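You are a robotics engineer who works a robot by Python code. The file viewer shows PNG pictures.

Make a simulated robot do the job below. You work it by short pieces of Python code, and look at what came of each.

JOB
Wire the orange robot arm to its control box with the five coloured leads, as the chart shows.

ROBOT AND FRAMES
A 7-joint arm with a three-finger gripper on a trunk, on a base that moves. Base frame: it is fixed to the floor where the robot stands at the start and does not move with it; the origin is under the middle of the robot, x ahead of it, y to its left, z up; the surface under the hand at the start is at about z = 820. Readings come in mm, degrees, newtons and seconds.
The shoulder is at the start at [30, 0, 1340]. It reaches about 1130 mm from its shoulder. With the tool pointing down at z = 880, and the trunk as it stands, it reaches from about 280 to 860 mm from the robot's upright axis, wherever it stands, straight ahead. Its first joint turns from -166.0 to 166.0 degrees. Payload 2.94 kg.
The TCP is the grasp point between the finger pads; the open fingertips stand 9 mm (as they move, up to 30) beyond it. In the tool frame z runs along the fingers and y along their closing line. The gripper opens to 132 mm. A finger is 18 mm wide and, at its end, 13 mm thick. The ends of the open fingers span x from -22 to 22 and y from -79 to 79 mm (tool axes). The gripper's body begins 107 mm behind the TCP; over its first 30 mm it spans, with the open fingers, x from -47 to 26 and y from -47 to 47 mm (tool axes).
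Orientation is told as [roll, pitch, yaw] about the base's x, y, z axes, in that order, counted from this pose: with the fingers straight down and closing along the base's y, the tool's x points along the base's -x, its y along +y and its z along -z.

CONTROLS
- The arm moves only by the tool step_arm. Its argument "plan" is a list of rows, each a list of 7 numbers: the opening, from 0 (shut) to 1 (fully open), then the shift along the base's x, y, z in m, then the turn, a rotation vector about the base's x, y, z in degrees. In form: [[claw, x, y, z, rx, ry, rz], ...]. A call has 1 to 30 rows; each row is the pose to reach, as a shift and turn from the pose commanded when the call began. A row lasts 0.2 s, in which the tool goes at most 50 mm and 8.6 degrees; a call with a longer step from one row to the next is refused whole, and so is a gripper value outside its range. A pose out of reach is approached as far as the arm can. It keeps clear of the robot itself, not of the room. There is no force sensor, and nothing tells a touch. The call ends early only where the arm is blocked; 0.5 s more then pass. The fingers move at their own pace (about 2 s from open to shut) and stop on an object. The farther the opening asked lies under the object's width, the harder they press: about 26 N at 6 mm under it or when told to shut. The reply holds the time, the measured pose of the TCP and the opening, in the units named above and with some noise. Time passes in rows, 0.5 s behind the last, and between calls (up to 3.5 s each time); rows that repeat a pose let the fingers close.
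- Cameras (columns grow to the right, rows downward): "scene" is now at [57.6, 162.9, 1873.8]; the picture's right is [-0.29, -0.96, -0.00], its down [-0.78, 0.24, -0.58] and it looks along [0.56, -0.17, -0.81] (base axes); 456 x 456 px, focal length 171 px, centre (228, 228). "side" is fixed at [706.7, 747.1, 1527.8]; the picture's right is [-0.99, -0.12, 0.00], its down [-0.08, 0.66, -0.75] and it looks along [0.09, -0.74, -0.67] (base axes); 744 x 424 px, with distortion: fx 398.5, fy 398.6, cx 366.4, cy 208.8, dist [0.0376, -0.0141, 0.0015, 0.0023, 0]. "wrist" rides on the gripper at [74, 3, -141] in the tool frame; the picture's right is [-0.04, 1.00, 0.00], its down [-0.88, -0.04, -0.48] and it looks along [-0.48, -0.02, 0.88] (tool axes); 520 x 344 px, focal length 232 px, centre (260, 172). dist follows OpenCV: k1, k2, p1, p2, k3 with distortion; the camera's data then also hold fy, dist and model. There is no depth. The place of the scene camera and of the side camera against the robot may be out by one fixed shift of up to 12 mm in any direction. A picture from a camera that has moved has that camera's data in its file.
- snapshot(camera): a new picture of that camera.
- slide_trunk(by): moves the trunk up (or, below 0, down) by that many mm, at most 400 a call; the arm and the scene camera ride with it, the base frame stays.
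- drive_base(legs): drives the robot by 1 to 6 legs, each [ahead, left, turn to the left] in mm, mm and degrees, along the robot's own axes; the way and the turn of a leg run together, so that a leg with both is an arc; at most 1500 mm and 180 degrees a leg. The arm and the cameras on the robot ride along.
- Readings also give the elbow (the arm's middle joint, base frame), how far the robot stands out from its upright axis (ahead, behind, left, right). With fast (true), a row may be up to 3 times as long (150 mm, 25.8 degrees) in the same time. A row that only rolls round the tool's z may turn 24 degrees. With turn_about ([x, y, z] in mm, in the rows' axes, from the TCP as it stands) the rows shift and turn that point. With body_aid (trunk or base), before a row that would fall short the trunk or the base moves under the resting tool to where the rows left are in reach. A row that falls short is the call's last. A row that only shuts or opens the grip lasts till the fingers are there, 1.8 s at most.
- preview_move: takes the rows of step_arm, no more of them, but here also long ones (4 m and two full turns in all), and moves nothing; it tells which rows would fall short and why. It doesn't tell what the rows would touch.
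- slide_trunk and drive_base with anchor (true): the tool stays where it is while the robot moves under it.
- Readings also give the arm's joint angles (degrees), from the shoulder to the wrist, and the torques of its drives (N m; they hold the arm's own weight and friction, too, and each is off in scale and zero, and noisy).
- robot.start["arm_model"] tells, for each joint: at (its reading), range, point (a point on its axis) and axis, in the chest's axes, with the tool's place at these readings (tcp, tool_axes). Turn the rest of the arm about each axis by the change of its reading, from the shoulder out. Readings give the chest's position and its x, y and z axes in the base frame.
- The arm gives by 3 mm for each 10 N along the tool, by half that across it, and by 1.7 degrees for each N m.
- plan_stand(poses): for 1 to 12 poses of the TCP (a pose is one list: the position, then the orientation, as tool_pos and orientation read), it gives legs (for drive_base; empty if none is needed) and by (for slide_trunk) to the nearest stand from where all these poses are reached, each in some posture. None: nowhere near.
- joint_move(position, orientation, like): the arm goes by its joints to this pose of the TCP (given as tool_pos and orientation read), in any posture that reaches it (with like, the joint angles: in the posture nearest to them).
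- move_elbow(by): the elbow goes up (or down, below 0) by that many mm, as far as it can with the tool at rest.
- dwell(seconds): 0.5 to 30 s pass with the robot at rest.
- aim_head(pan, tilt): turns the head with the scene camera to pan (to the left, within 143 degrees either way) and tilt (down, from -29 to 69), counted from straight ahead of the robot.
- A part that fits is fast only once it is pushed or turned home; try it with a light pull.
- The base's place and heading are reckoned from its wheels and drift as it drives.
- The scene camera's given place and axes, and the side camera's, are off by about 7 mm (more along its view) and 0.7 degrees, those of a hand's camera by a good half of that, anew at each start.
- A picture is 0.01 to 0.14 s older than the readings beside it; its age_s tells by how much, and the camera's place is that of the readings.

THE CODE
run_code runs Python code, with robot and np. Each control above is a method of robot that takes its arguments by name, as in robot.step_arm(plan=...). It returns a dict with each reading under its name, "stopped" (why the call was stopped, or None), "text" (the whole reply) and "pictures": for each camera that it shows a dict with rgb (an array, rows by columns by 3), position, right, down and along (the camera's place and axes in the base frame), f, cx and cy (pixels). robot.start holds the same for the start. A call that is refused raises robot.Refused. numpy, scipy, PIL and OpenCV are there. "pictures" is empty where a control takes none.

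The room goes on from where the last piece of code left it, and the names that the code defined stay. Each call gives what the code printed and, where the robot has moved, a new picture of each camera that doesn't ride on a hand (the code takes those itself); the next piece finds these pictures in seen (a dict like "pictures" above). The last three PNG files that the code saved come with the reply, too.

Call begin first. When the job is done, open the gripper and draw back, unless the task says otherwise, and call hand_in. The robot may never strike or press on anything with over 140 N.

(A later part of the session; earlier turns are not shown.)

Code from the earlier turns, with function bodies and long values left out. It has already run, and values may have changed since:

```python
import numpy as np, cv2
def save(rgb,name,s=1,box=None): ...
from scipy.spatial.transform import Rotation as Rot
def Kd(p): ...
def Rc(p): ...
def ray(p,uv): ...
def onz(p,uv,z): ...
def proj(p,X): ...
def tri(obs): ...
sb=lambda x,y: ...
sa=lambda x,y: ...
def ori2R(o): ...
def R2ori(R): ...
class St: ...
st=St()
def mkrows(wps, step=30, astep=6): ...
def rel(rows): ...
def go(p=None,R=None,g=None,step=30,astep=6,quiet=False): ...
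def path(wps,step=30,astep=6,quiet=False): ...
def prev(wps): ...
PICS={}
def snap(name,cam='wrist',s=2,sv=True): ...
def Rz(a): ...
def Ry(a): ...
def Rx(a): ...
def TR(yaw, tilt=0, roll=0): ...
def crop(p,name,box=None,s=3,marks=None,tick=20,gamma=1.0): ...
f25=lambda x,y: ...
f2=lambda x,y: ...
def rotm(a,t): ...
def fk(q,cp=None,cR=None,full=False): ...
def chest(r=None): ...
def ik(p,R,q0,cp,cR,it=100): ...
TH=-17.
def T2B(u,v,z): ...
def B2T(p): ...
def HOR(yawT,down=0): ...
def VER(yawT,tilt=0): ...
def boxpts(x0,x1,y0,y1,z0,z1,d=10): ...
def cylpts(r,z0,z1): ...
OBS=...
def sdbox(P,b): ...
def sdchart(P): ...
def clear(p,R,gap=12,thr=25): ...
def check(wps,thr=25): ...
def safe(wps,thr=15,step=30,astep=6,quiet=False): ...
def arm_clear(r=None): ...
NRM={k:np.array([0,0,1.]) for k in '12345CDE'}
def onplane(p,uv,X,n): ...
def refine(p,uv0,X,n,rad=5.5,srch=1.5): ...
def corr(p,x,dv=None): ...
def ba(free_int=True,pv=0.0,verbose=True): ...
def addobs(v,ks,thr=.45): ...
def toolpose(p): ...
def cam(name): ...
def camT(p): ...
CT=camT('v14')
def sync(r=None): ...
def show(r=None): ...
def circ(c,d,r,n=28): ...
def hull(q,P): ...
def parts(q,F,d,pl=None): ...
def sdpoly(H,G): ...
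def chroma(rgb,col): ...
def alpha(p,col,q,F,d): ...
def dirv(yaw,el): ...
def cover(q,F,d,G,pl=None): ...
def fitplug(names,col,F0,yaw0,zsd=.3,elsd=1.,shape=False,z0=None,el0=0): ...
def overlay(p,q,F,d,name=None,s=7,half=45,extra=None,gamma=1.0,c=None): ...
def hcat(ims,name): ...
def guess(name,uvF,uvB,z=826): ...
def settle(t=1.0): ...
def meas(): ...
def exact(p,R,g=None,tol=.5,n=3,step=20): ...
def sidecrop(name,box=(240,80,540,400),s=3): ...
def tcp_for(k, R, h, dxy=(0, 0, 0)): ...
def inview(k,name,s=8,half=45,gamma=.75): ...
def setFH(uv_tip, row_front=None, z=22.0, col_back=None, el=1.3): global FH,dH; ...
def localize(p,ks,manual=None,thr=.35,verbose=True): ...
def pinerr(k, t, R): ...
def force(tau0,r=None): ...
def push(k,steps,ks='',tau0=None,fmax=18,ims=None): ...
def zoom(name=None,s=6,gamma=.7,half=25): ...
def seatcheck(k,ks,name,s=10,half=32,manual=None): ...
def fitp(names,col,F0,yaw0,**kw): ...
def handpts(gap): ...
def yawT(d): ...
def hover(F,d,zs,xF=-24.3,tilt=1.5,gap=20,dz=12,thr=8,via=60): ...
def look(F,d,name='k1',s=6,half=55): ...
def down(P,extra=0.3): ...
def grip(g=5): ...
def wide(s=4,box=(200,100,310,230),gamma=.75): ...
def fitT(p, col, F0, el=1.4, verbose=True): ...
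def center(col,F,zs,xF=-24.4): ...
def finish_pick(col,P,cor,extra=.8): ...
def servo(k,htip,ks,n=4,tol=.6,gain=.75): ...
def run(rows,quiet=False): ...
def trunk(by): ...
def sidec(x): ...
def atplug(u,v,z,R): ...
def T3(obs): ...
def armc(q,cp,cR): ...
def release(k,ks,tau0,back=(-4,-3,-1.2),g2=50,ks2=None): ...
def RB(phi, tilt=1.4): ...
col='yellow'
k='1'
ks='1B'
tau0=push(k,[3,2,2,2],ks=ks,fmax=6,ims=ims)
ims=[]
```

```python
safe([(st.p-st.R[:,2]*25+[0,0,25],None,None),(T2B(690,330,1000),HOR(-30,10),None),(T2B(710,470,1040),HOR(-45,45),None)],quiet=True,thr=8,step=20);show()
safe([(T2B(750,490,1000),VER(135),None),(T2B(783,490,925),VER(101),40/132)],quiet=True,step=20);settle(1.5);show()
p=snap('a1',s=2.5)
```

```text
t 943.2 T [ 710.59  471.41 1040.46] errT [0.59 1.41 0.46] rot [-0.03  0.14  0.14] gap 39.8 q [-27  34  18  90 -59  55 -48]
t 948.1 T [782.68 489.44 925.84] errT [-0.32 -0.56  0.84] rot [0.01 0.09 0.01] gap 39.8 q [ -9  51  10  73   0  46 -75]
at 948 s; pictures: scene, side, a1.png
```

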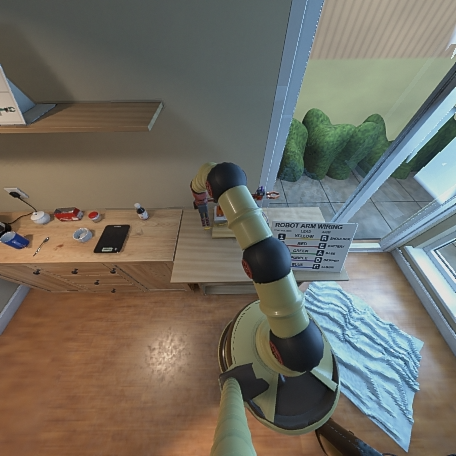

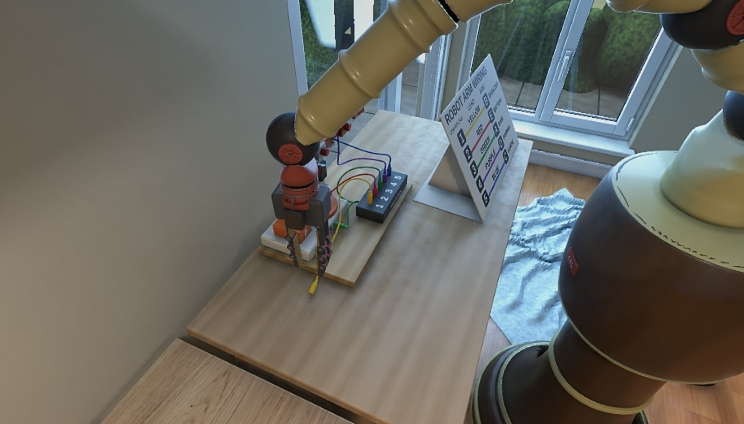

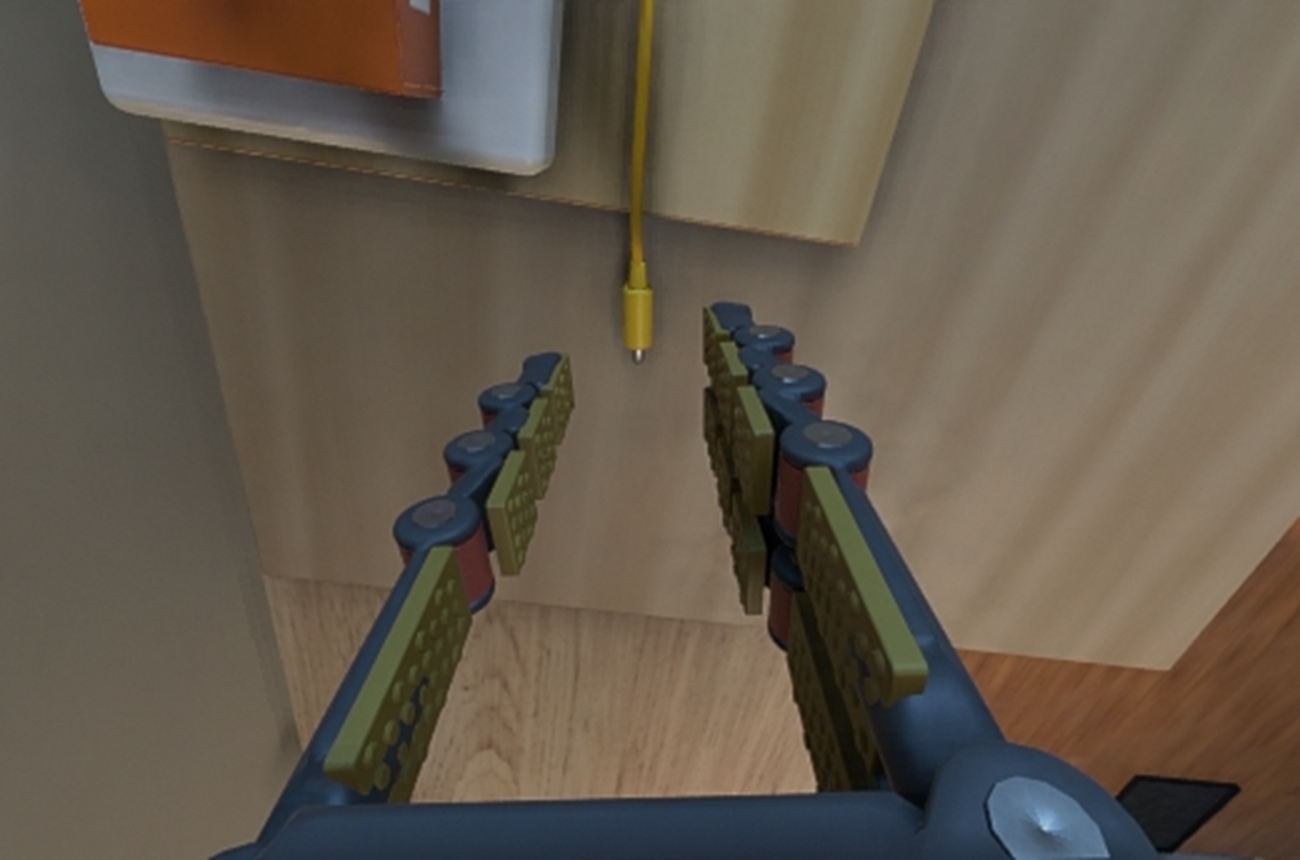

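```python
ax=T2B(0,1,0)-T2B(0,0,0)
Rv=Rot.from_rotvec(np.radians(-40)*ax).as_matrix()@VER(101)
print(B2T(Rv[:,2]))
Pv=T2B(782,495,826)-Rv[:,2]*85
safe([(Pv,Rv,60/132)],quiet=True,step=15);settle(1.5);show()
p=snap('a2',s=2.5)
```

```text
[ 0.64  0.   -0.77]
t 951.5 T [727.68 496.38 891.92] errT [0.31 1.38 0.8 ] rot [-0.13  0.17  0.15] gap 60.0 q [-20  13  74  62 -97  23  26]
at 951 s; pictures: scene, side, a2.png
```

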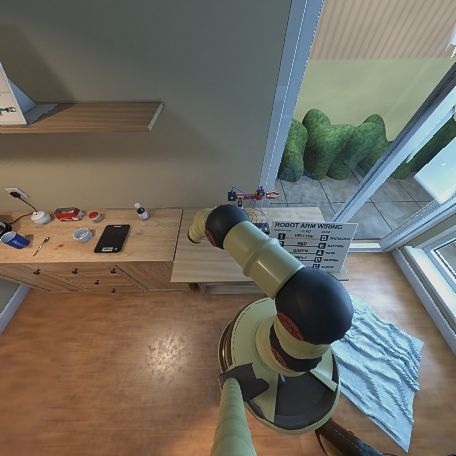

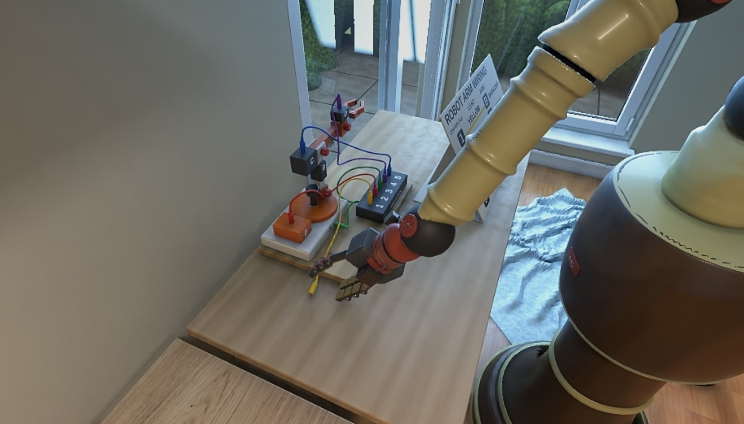

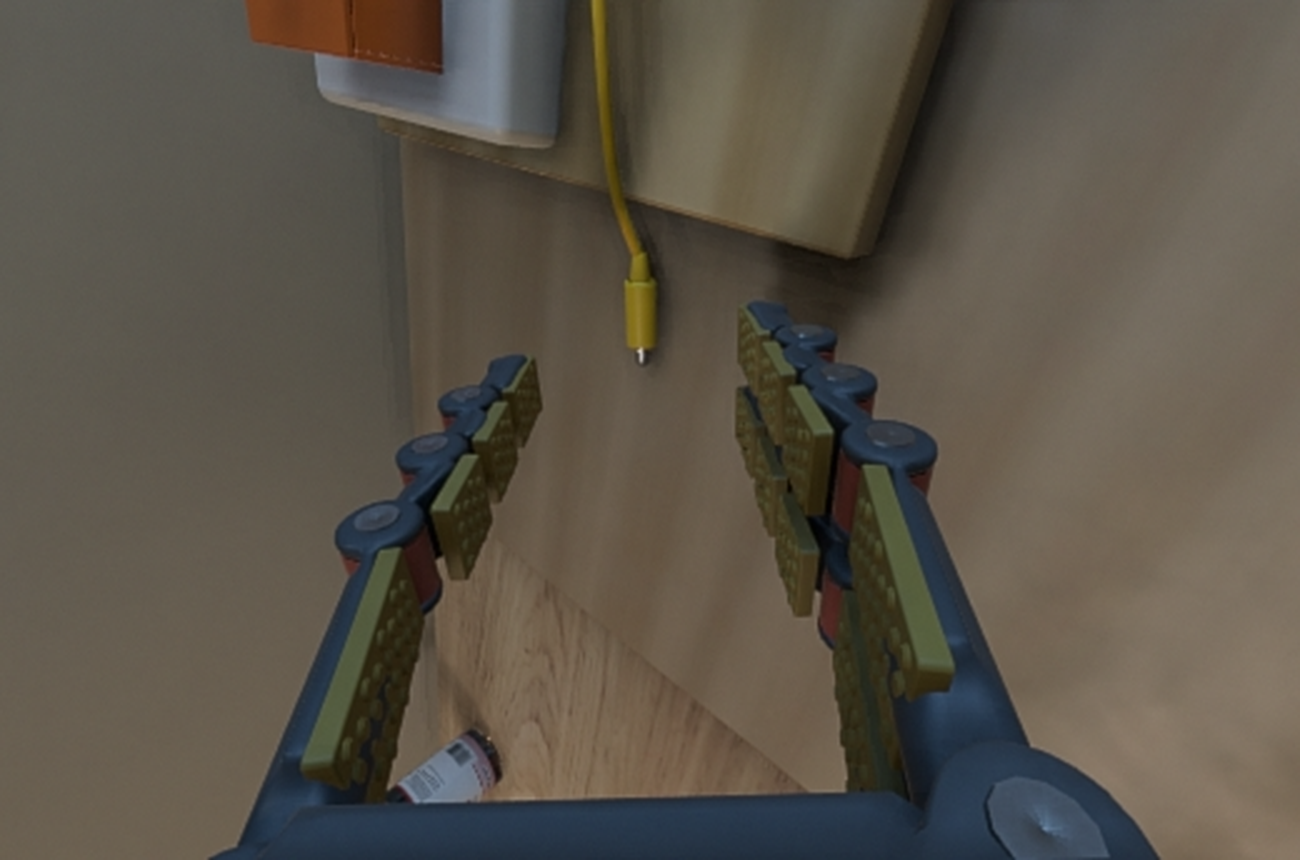

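```python
print(st.r['text'])
print(robot.start['arm_model'])
Fa,ya=guess('a1',f25(638,347),f25(638,288),825.8)
F2,d2=fitp(['a1','a2'],col,Fa,ya,zsd=3,elsd=10)
hcat([overlay(PICS[n],cam(n),F2,d2,None,s=9,half=35,gamma=.8) for n in ('a1','a2')],'o1')
```

```text
time_s: 951.5
tool_pos: [842.4, 262.3, 892.8]
orientation: [-39.3, 7.2, 81.8]
finger_gap: 60.0
joint angles: [-20.0, 13.4, 73.7, 61.7, -96.8, 22.8, 26.1]
joint torques: [0.17, -29.87, -23.07, -8.21, -0.55, 0.93, 0.11]
elbow: [435.5, 224.8, 1435.0]
trunk travel left (down, up): [-311.0, 229.0]
robot x, y, heading: [147.2, 131.0, 0.2]
stands out: [747.0, 288.0, 278.0, 270.0]
chest position: [151.8, 132.4, 1247.7]
chest axes: [[1.0, -0.0013, -0.0047], [0.0013, 1.0, -0.0023], [0.0047, 0.0023, 1.0]]
head pan, tilt: [-16.8, 54.3]
{'at': [37.92, 10.3, 30.44, 101.05, 0.1, 38.09, -38.01], 'range': [[-164.0, 164.0], [-84.0, 118.0], [-26.0, 95.0], [2.0, 147.0], [-164.0, 164.0], [-115.0, 115.0], [-172.0, 172.0]], 'point': [[25.9, 1.6, -176.8], [25.3, 1.9, 1.2], [56.0, -22.4, 221.3], [195.5, -131.2, 364.2], [286.0, -201.6, 286.6], [423.7, -308.7, 66.7], [424.1, -308.8, -3.3]], 'axis': [[0.0035, -0.0014, -1.0], [0.6146, 0.7888, 0.0011], [0.6146, 0.7888, 0.0011], [0.6146, 0.7888, 0.0011], [0.4907, -0.3813, -0.7835], [0.6157, 0.788, 0.0022], [0.006, -0.0019, -1.0]], 'slides': [False, False, False, False, False, False, False], 'tcp': [425.3, -309.2, -201.3], 'tool_axes': [[-1.0, 0.0, -0.006], [0.0, 1.0, -0.0019], [0.006, -0.0019, -1.0]]}
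plug T [780.88 505.82 824.74] yawT 98.9 el -3.3 r,L [ 6.  26.4] rms 0.34
at 951 s; pictures: o1.png
```

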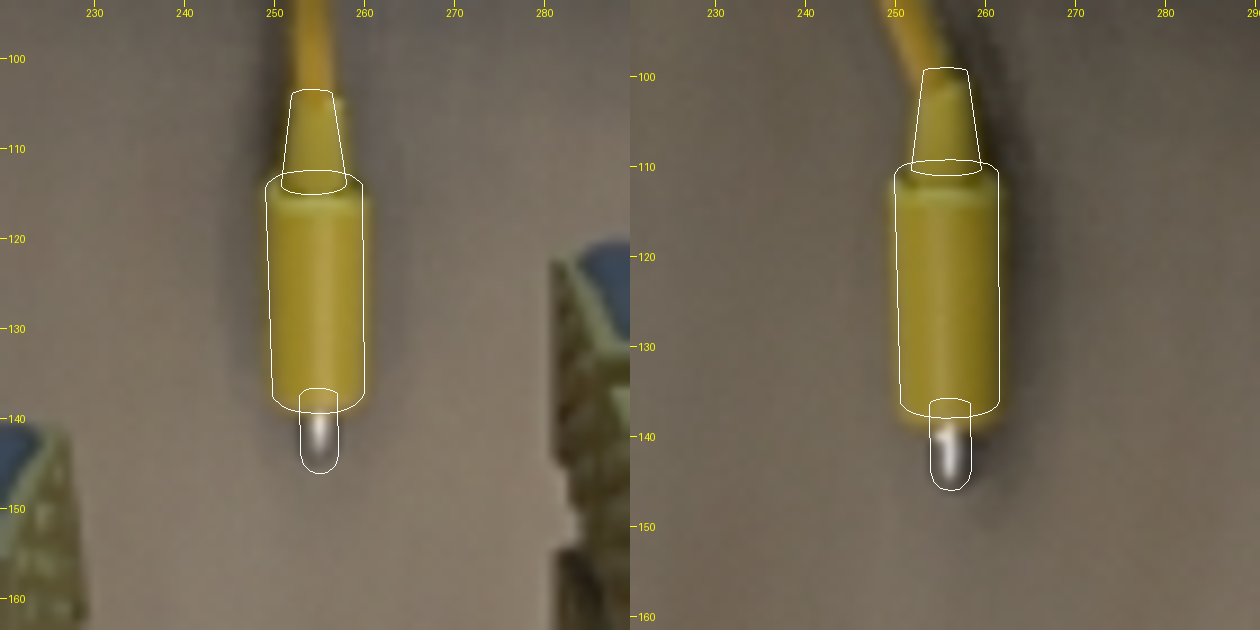

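```python
safe([(T2B(783,490,925),VER(101),30/132)],quiet=True,step=15);settle(1.2);show()
p=snap('a1',sv=False)
F2,d2=fitp(['a1'],col,np.r_[F2[:2],825.8],yawT(d2)+TH,zsd=.01,elsd=.01)
Pg,Rg=hover(F2,d2,820,via=45,gap=20,thr=4)
p,Ft,dt,cor=center(col,F2,820);print('cor',B2T(cor), st.R.T@cor)
c=proj(CT,Ft-dt*10)
hcat([overlay(p,CT,Ft,dt,None,s=6,half=55,gamma=.7),crop(p,None,(c[0]-55,c[1]-75,c[0]+55,c[1]+35),6,tick=10,gamma=.7)],'k1')
```

```text
t 954.5 T [784.44 488.6  925.25] errT [ 1.44 -1.4   0.25] rot [ 0.24  0.18 -0.05] gap 30.1 q [ -9  51  15  69   0  45 -76]
plug T [781.4 504.3 825.8] yawT 98.7 el -0.0 r,L [ 6.  26.4] rms 0.31
clear at grip {'fing-table': -1.0, 'fing-board': 4.0}
exact: T [785.6  479.26 859.76] res [-0.01 -0.21  0.66] off [-0.65 -0.09  1.11] rot [ 0.03  0.12 -0.03] gap 20.2
in tool F [-24.26   0.29  33.99] yaw -1.6 rms 0.1
cor [-0.07 -0.15 -0.  ] [ 0.14  0.09 -0.  ]
at 960 s; pictures: scene, side, k1.png
```

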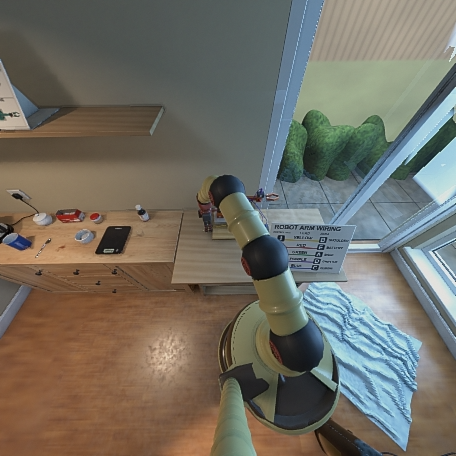

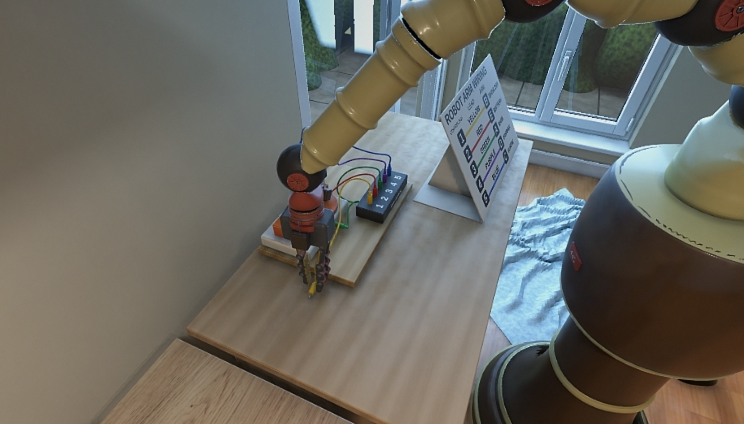

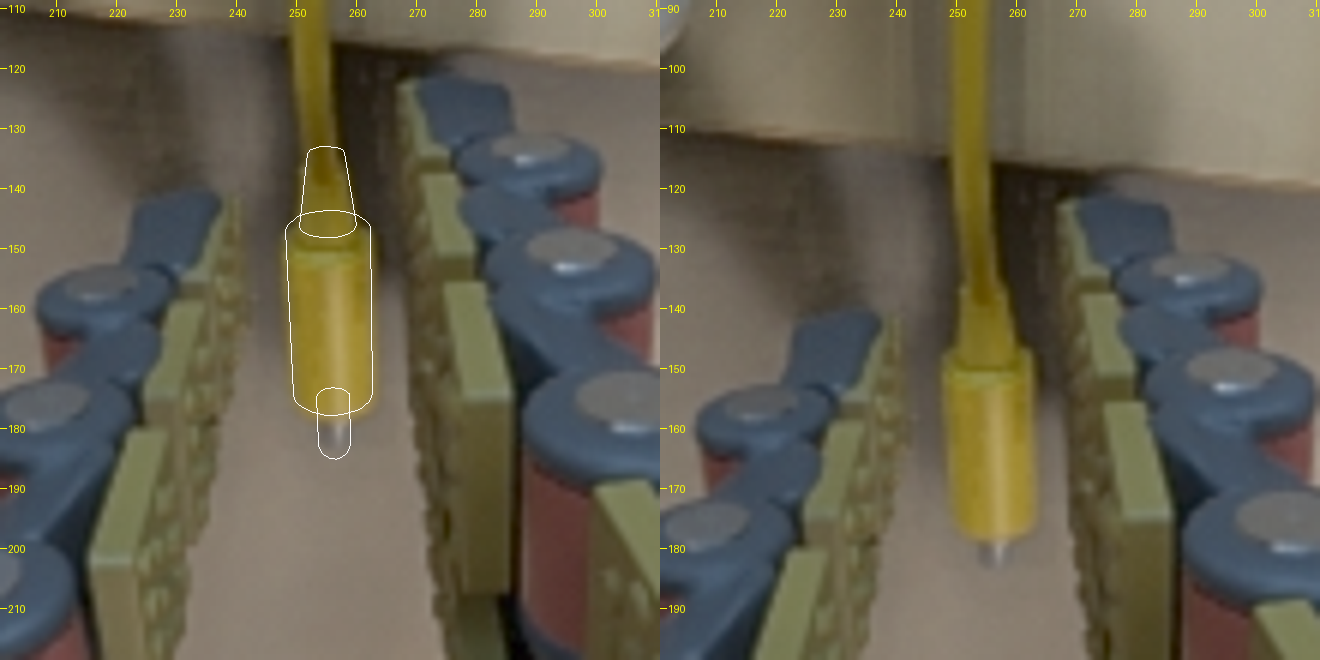

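```python
REF=PICS['k4']
FH,dH=finish_pick(col,Pg,cor*.8+Rg[:,0]*.3,extra=1.2)
hcat([crop(q,None,(232,125,280,200),10,tick=10,gamma=.7) for q in (REF,PICS['k4'])],'c1')
```

```text
t 961.9 T [786.47 478.85 848.55] errT [ 1.51 -0.11  1.55] rot [-0.04 -0.   -0.  ] gap 20.2 q [ -7  57  17  66   2  40 -76]
F [-0.09 -0.36 -0.57]
in tool F [-25.32   0.57  21.99] yaw -1.2 rms 0.11
gap 11.6
in tool F [-25.06   0.65  21.99] yaw -0.2 rms 0.15
gap 11.6
at 966 s; pictures: scene, side, k4.png, c1.png
```

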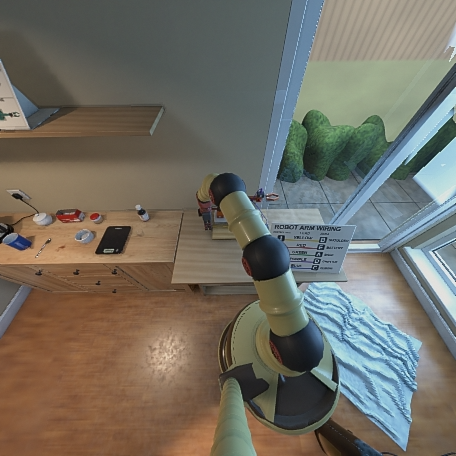

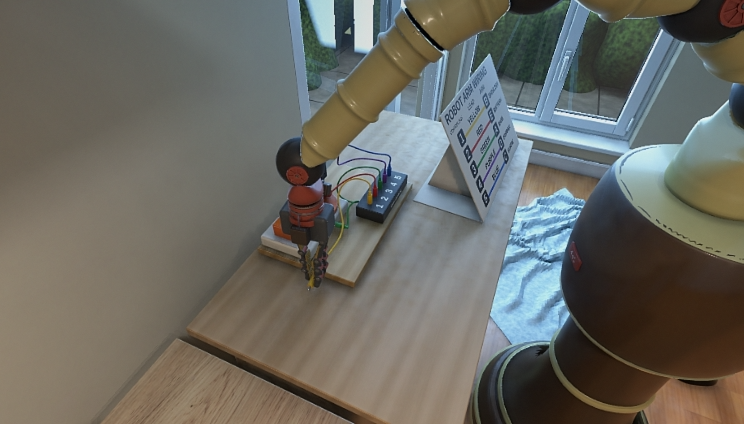

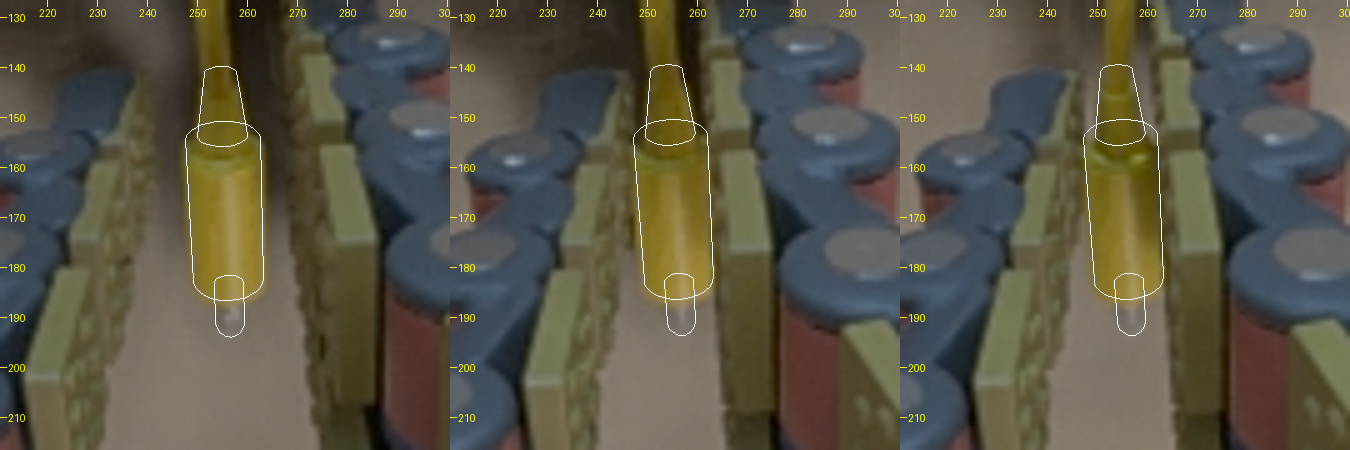

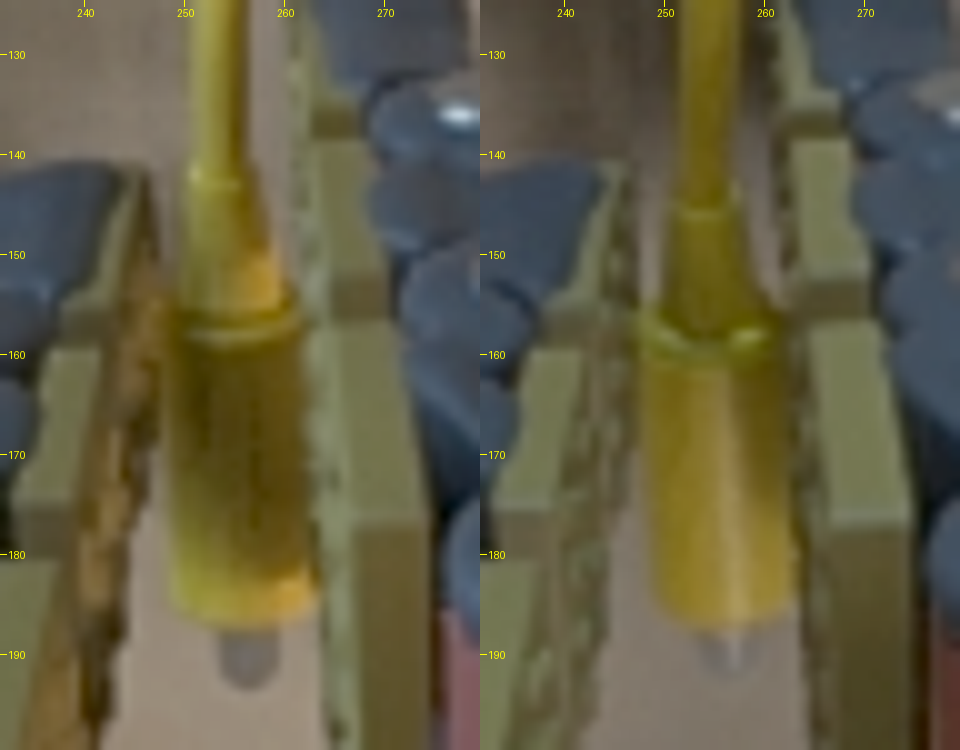

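```python
print([toolpose(PICS[n])[0][2].round(2) for n in ('k2','k3','k4')], st.p[2])
setFH((256.5,192.6),187.0,23.2,254.4,el=6.3)
k='B';Ri=RB(68,6.3)
print('pin dir T',B2T(Ri@dH))
print(clear(tcp_for(k,Ri,0),Ri,12,25))
wps=[(T2B(775,470,930),VER(90,1.5),None),(T2B(755,430,1000),VER(45,3),None),(T2B(750,400,1010),VER(0,6.3),None)]
safe(wps,quiet=True,step=15,astep=5,thr=5);settle(1);show()
sidecrop('s1',(220,100,480,360),4);p=snap('w1')
r=prev([(T2B(765,335,985),Ri,None),(tcp_for(k,Ri,30),Ri,None),(tcp_for(k,Ri,-8),Ri,None)])
```

```text
[np.float64(848.55), np.float64(848.54), np.float64(872.75)] 872.0004635468498
FH [-25.61   0.39  23.2 ] dH [-99.38  -1.52  10.97] res [ 0.    0.36 -0.33 -0.  ]
pin dir T [ 1.   -0.01  0.01]
{'fing-col': np.float64(0.3), 'fing-B': np.float64(2.3), 'fing-C': np.float64(15.5), 'fing-boom': np.float64(20.4), 'fing-knobU': np.float64(19.9), 'body-C': np.float64(24.7)}
t 972.4 T [ 750.78  399.55 1010.69] errT [ 0.78 -0.45  0.69] rot [-0.22 -0.05  0.21] gap 11.6 q [-4 31 21 86 -4 36 24]
every row is in reach
at 972 s; pictures: scene, side, s1.png, w1.png
```

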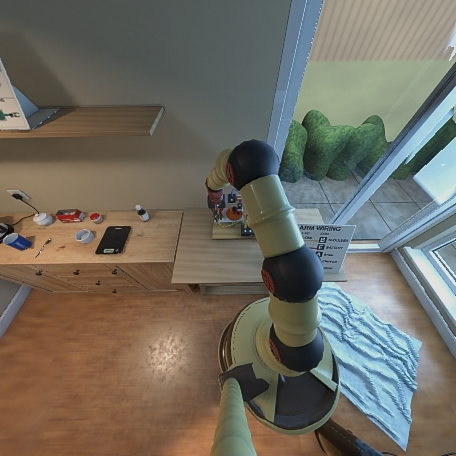

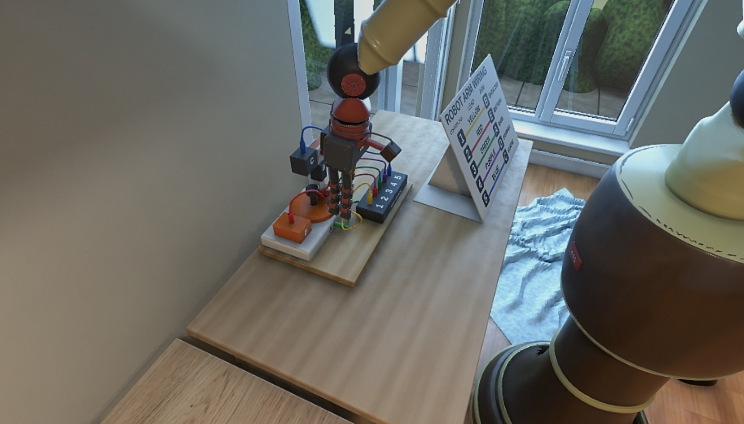

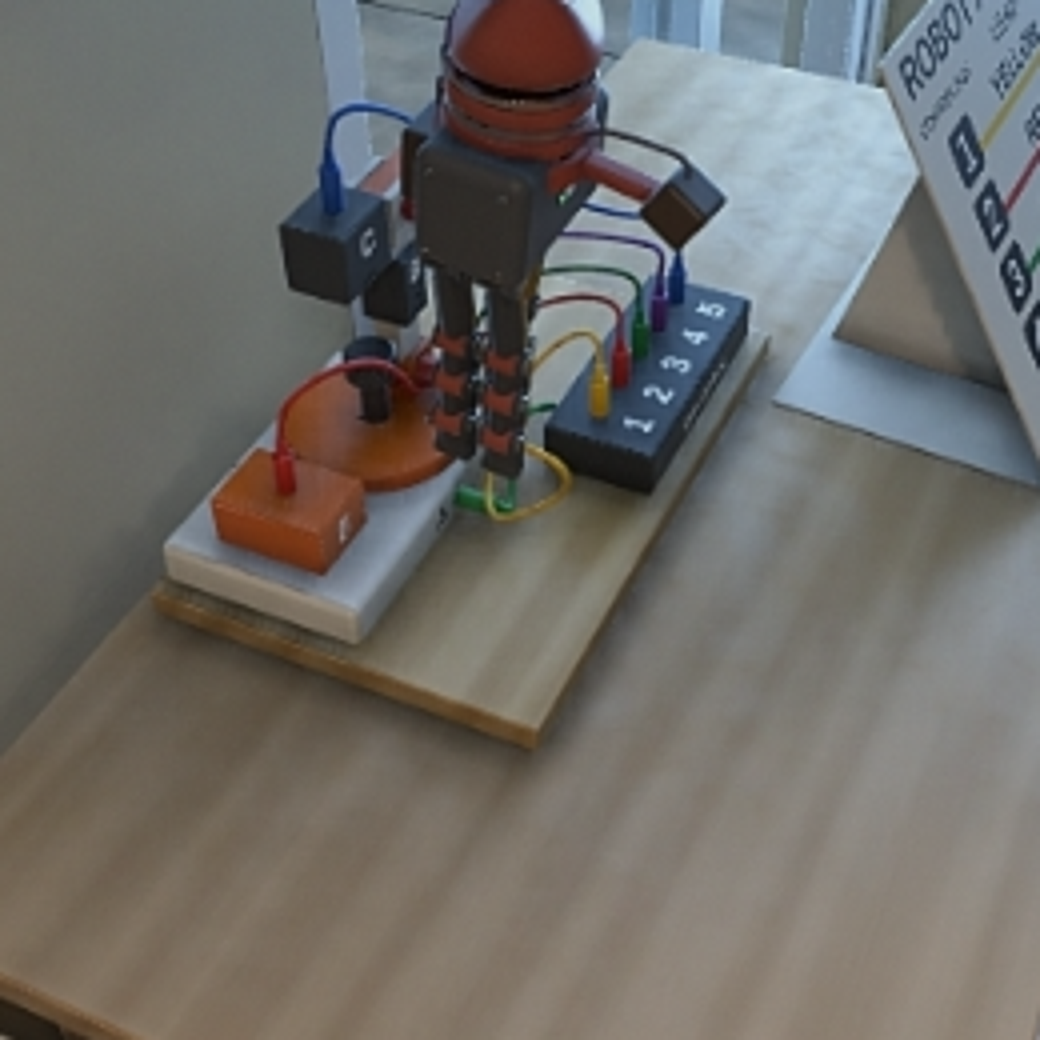

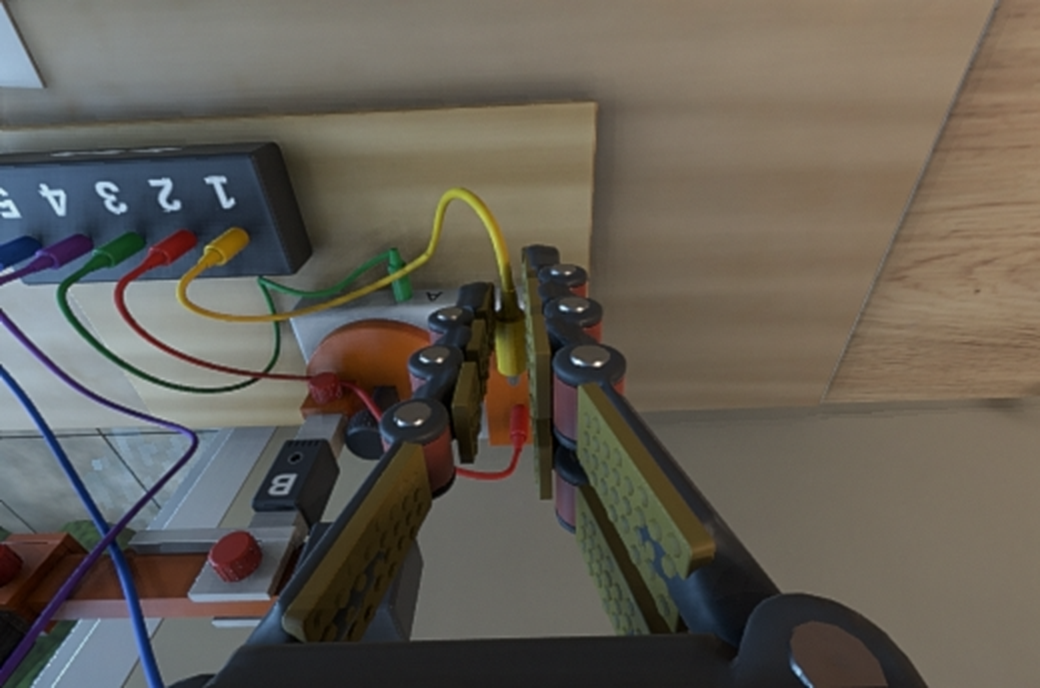

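```python
safe([(T2B(755,370,1000),RB(35,6.3),None),(T2B(768,325,975),Ri,None)],quiet=True,step=10,astep=4,thr=15);settle(1.2);show()
sidecrop('s1',(200,100,480,400),3.5);p=snap('w1');print(st.r['text'])
```

```text
t 977.7 T [768.62 324.99 974.95] errT [ 0.62 -0.01 -0.05] rot [ 0.13 -0.02  0.39] gap 11.6 q [-16  61  17  62 -56  88  58]
time_s: 977.7
tool_pos: [831.8, 86.7, 978.7]
orientation: [-68.0, -2.4, -10.8]
finger_gap: 11.6
joint angles: [-16.2, 60.9, 17.4, 62.1, -56.5, 88.0, 58.0]
joint torques: [-0.51, -40.98, -22.06, -7.9, -1.31, 2.0, 0.07]
elbow: [583.5, 247.8, 1375.9]
trunk travel left (down, up): [-327.0, 213.0]
robot x, y, heading: [147.2, 131.0, 0.2]
stands out: [786.0, 288.0, 279.0, 270.0]
chest position: [155.0, 132.1, 1263.3]
chest axes: [[1.0, -0.0013, -0.0066], [0.0012, 1.0, -0.0023], [0.0066, 0.0023, 1.0]]
head pan, tilt: [-16.8, 54.3]
at 978 s; pictures: scene, side, s1.png, w1.png
```

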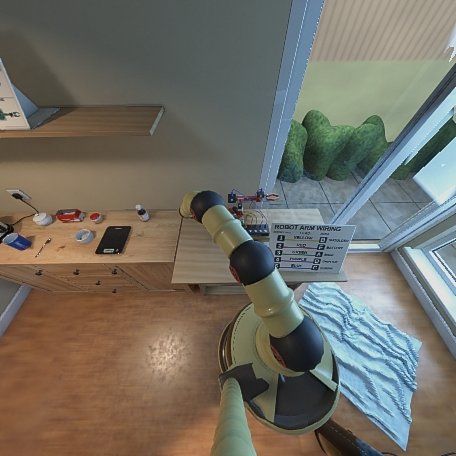

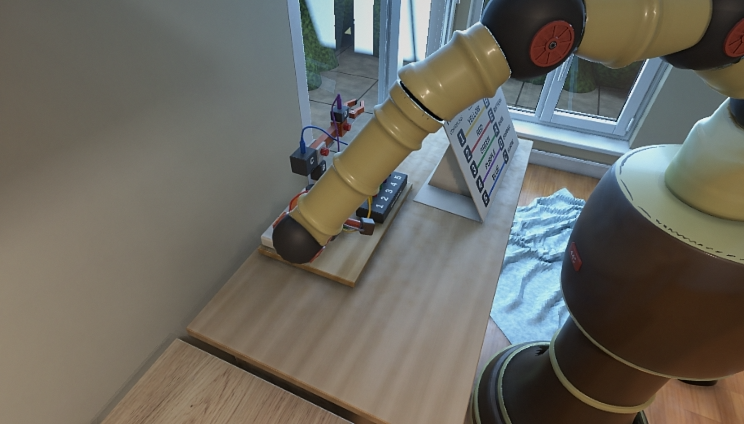

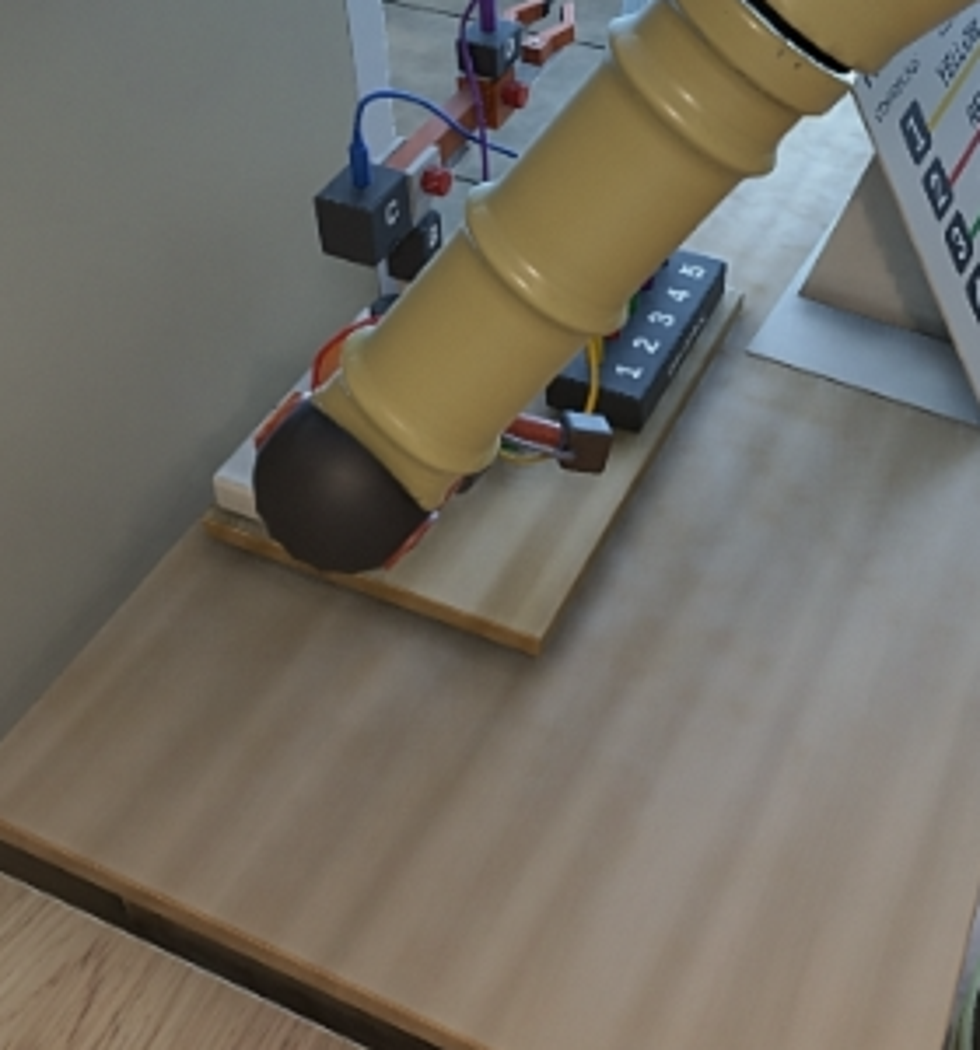

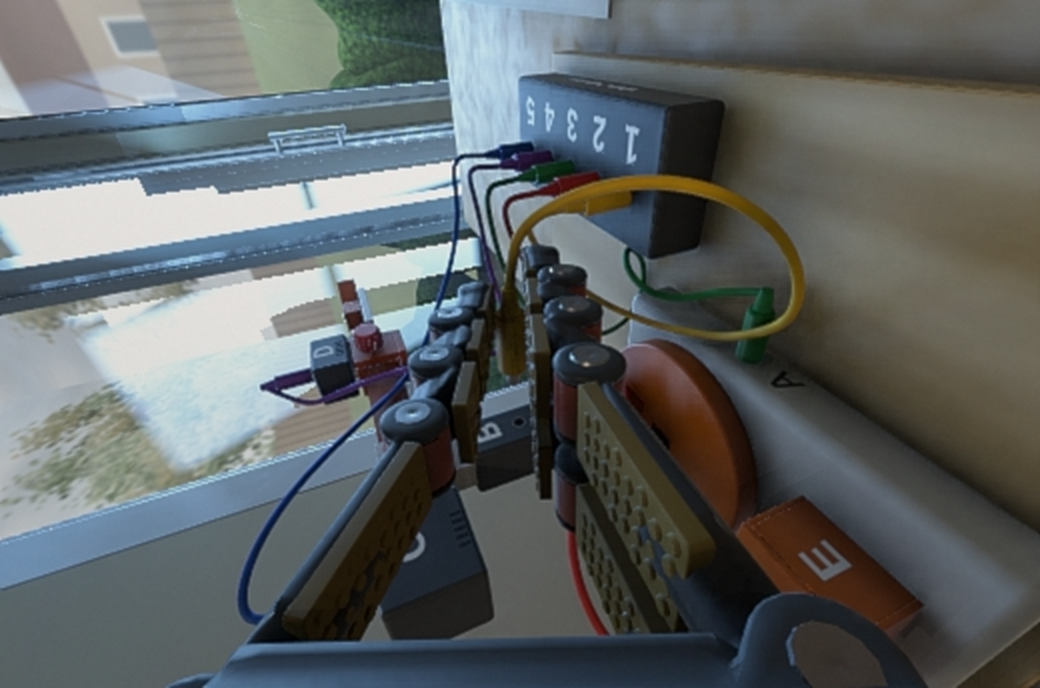

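```python
OBS['Eplug']=(879,891,393,405,900,945)
for n,P in handpts(12).items(): print(n,P.min(0),P.max(0))
for phi in (58,62,66,70):
    R=RB(phi,6.3);print(phi,{a:float(b) for a,b in clear(tcp_for(k,R,0),R,12,32).items()})
Ri=RB(63,6.3)
safe([(tcp_for(k,Ri,55),Ri,None),(tcp_for(k,Ri,26),Ri,None)],quiet=True,step=8,astep=3,thr=8);settle(1.5);show()
p=inview(k,'i1');save(p['rgb'],'w1.png',2)
```

```text
fing [ -22.  -44. -108.] [22.  44.  27.5]
body [ -47.  -47. -165.] [  26.   47. -107.]
wrist [ -54.91  -54.79 -322.2 ] [  55.     54.98 -165.  ]
cam [  26.  -18. -178.] [ 100.   18. -132.]
58 {'fing-col': 0.3, 'fing-B': 2.3, 'fing-C': 13.5, 'fing-boom': 19.8, 'fing-knobL': 26.4, 'fing-knobU': 14.6, 'body-C': 17.4}
62 {'fing-col': 0.3, 'fing-B': 2.3, 'fing-C': 15.0, 'fing-boom': 20.0, 'fing-knobL': 26.1, 'fing-knobU': 16.8, 'body-C': 19.6}
66 {'fing-col': 0.3, 'fing-B': 2.3, 'fing-C': 15.2, 'fing-boom': 20.2, 'fing-knobL': 25.9, 'fing-knobU': 19.3, 'body-C': 22.4, 'body-Eplug': 29.5}
70 {'fing-col': 0.3, 'fing-B': 2.3, 'fing-C': 15.8, 'fing-boom': 20.6, 'fing-knobL': 25.8, 'fing-knobU': 20.6, 'fing-Eplug': 28.7, 'body-C': 27.4, 'body-Eplug': 24.7}
t 981.7 T [817.12 286.54 962.76] errT [ 2.3   0.45 -0.  ] rot [-0.12  0.17  0.35] gap 11.6 q [-11  62  16  59 -57  83  54]
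socket in tool [-49.02  -0.05  26.4 ] minus plug front [-23.41  -0.44   3.2 ] px [257.14 204.07]
at 982 s; pictures: scene, side, i1.png, w1.png
```

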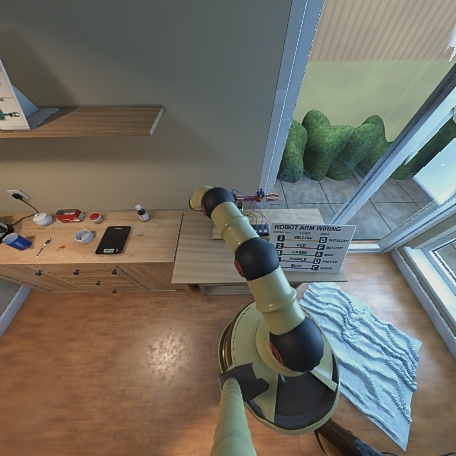

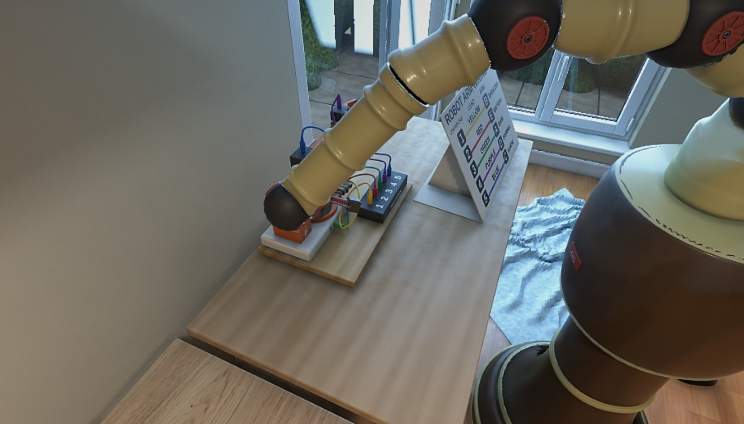

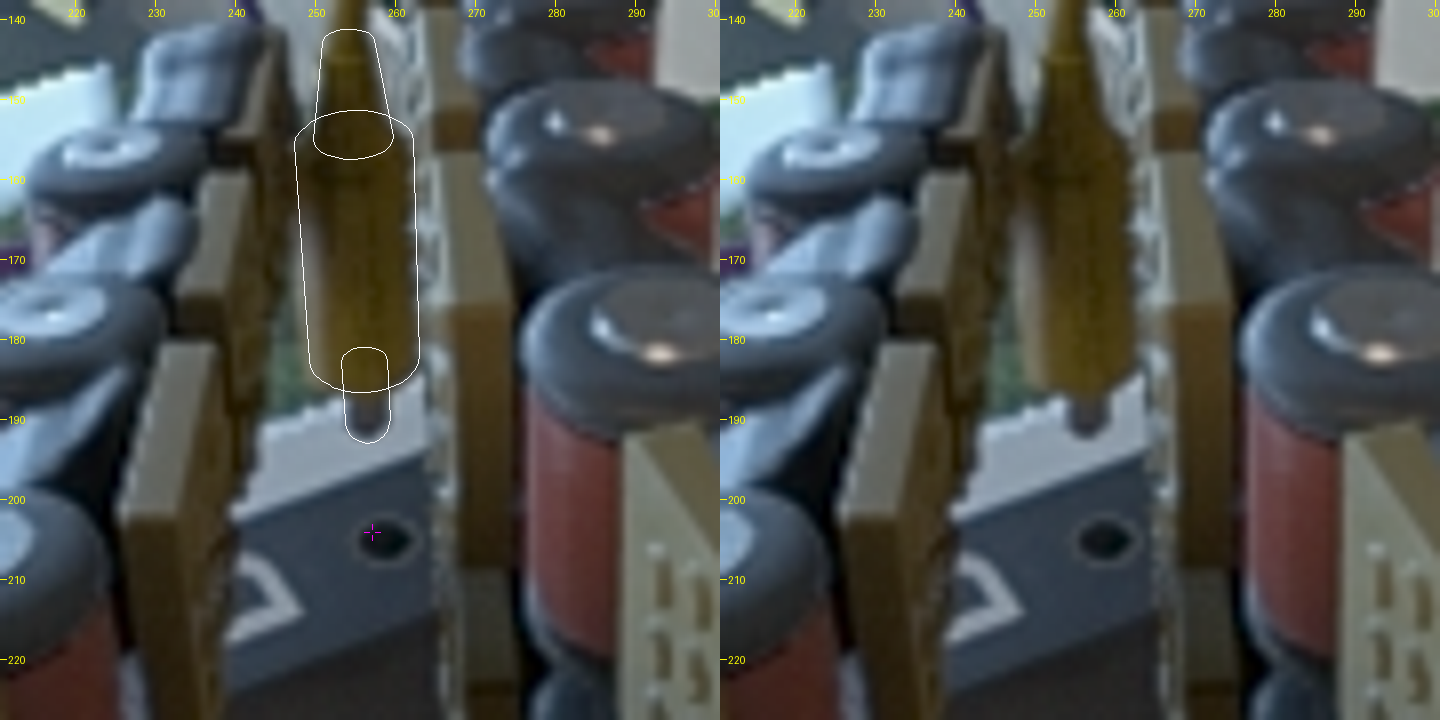

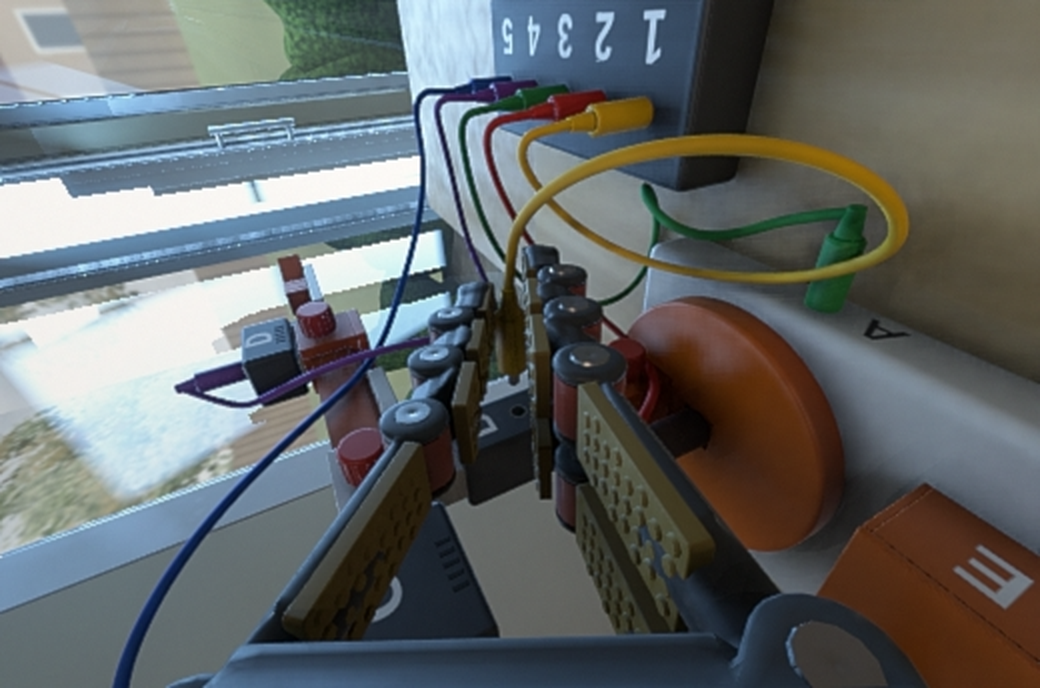

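```python
setFH((256.6,192.4),186.9,23.2,254.4,el=6.3)
ks='B'
e,h=servo(k,9,ks,n=3,tol=.6)
e,h=servo(k,5,ks,n=3,tol=.6)
ims=[];tau0=push(k,[2,2,1.5,1.5,1.5],ks=ks,fmax=6,ims=ims);hcat(ims,'p1')
```

```text
FH [-25.47   0.47  23.2 ] dH [-99.39  -1.31  10.97] res [ 0.    0.41 -0.39 -0.  ]
loc {'B': [258.7, 205.1]} dT [-0.71 -0.95  0.81] res 0.07
  lateral T [ 0.   -0.4   0.84] tool [ 0.   -0.92 -0.03] h 14.51
loc {'B': [257.4, 201.0]} dT [0.2  0.14 0.11] res 0.02
  lateral T [ 0.   -0.21 -0.01] tool [ 0.02 -0.08  0.19] h 9.53
loc {'B': [257.3, 201.0]} dT [0.2  0.15 0.1 ] res 0.02
  lateral T [ 0.   -0.21 -0.02] tool [ 0.02 -0.08  0.19] h 9.53
loc {'B': [257.1, 196.8]} dT [-0.58 -0.82  1.  ] res 0.07
  lateral T [0.   1.42 0.63] tool [-0.18  0.08 -1.54] h 6.38
loc {'B': [257.8, 196.5]} dT [-0.1  -0.2   0.23] res 0.03
  lateral T [ 0.   -0.52  0.45] tool [ 0.03 -0.63  0.26] h 4.45
cmd h 2.7 meas h 1.7 lat tool [ 0.04 -0.06  0.35] F(T) [ 0.49 -0.43 -0.14] rot [ 0.2  -0.07 -0.29] gap 11.6
cmd h 0.7 meas h -0.2 lat tool [ 0.   -0.77  0.  ] F(T) [ 0.05 -1.22  0.85] rot [ 0.07 -0.21 -0.32] gap 11.6
cmd h -0.8 meas h -1.8 lat tool [-0.04 -0.11 -0.37] F(T) [ 2.67 -3.64  1.29] rot [-0.02 -0.26 -0.52] gap 11.6
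cmd h -2.3 meas h -1.2 lat tool [-0.02 -0.17 -0.23] F(T) [ 2.69 -2.24  1.59] rot [ 0.05 -0.05 -0.46] gap 11.6
cmd h -3.8 meas h -4.4 lat tool [-0.1   0.9  -0.87] F(T) [ 4.62 -0.69 -0.62] rot [ 0.   -0.12 -0.41] gap 11.6
at 991 s; pictures: scene, side, p1.png
```

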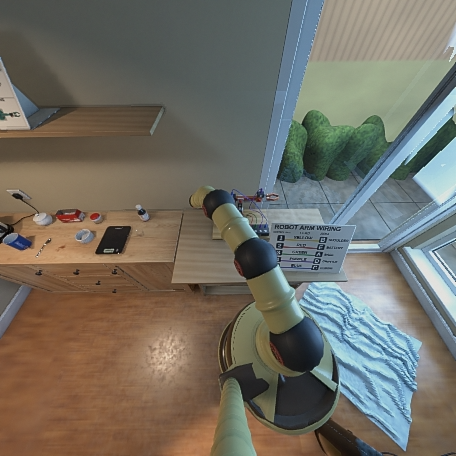

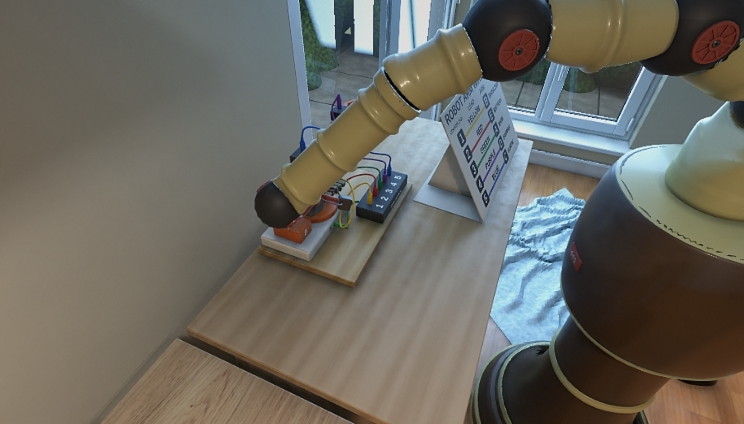

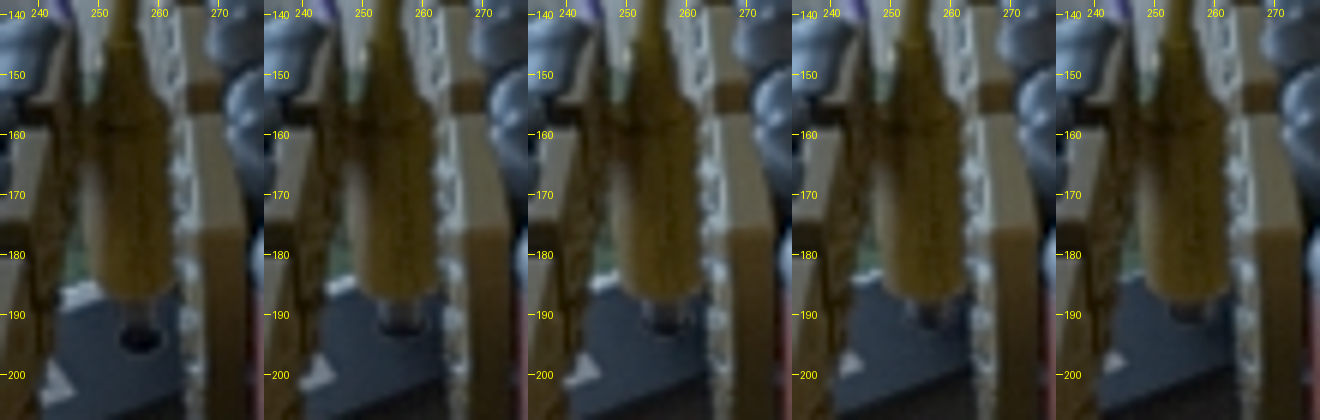

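```python
def zoomB(): return crop(snap('tmp',sv=False),None,(236,165,276,215),8,tick=10,gamma=.5)
ims=[zoomB()]
for s in (2.5,2.5,2):
    push(k,[s],ks='',tau0=tau0,fmax=17);ims.append(zoomB())
    if abs(force(tau0)@NRM[k])>15: break
hcat(ims,'p1');p=snap('w1')
```

```text
cmd h -6.3 meas h -5.2 lat tool [ 0.17 -0.79  1.54] F(T) [ 8.93 -2.23 -0.86] rot [ 0.18  0.14 -0.22] gap 11.6
cmd h -8.8 meas h -7.0 lat tool [0.12 0.83 1.18] F(T) [10.86 -1.04  0.14] rot [ 0.21  0.18 -0.18] gap 11.6
cmd h -10.8 meas h -10.3 lat tool [-0.06  1.43 -0.54] F(T) [ 7.72 -0.65 -1.16] rot [ 0.2   0.14 -0.21] gap 11.6
at 995 s; pictures: scene, side, p1.png, w1.png
```

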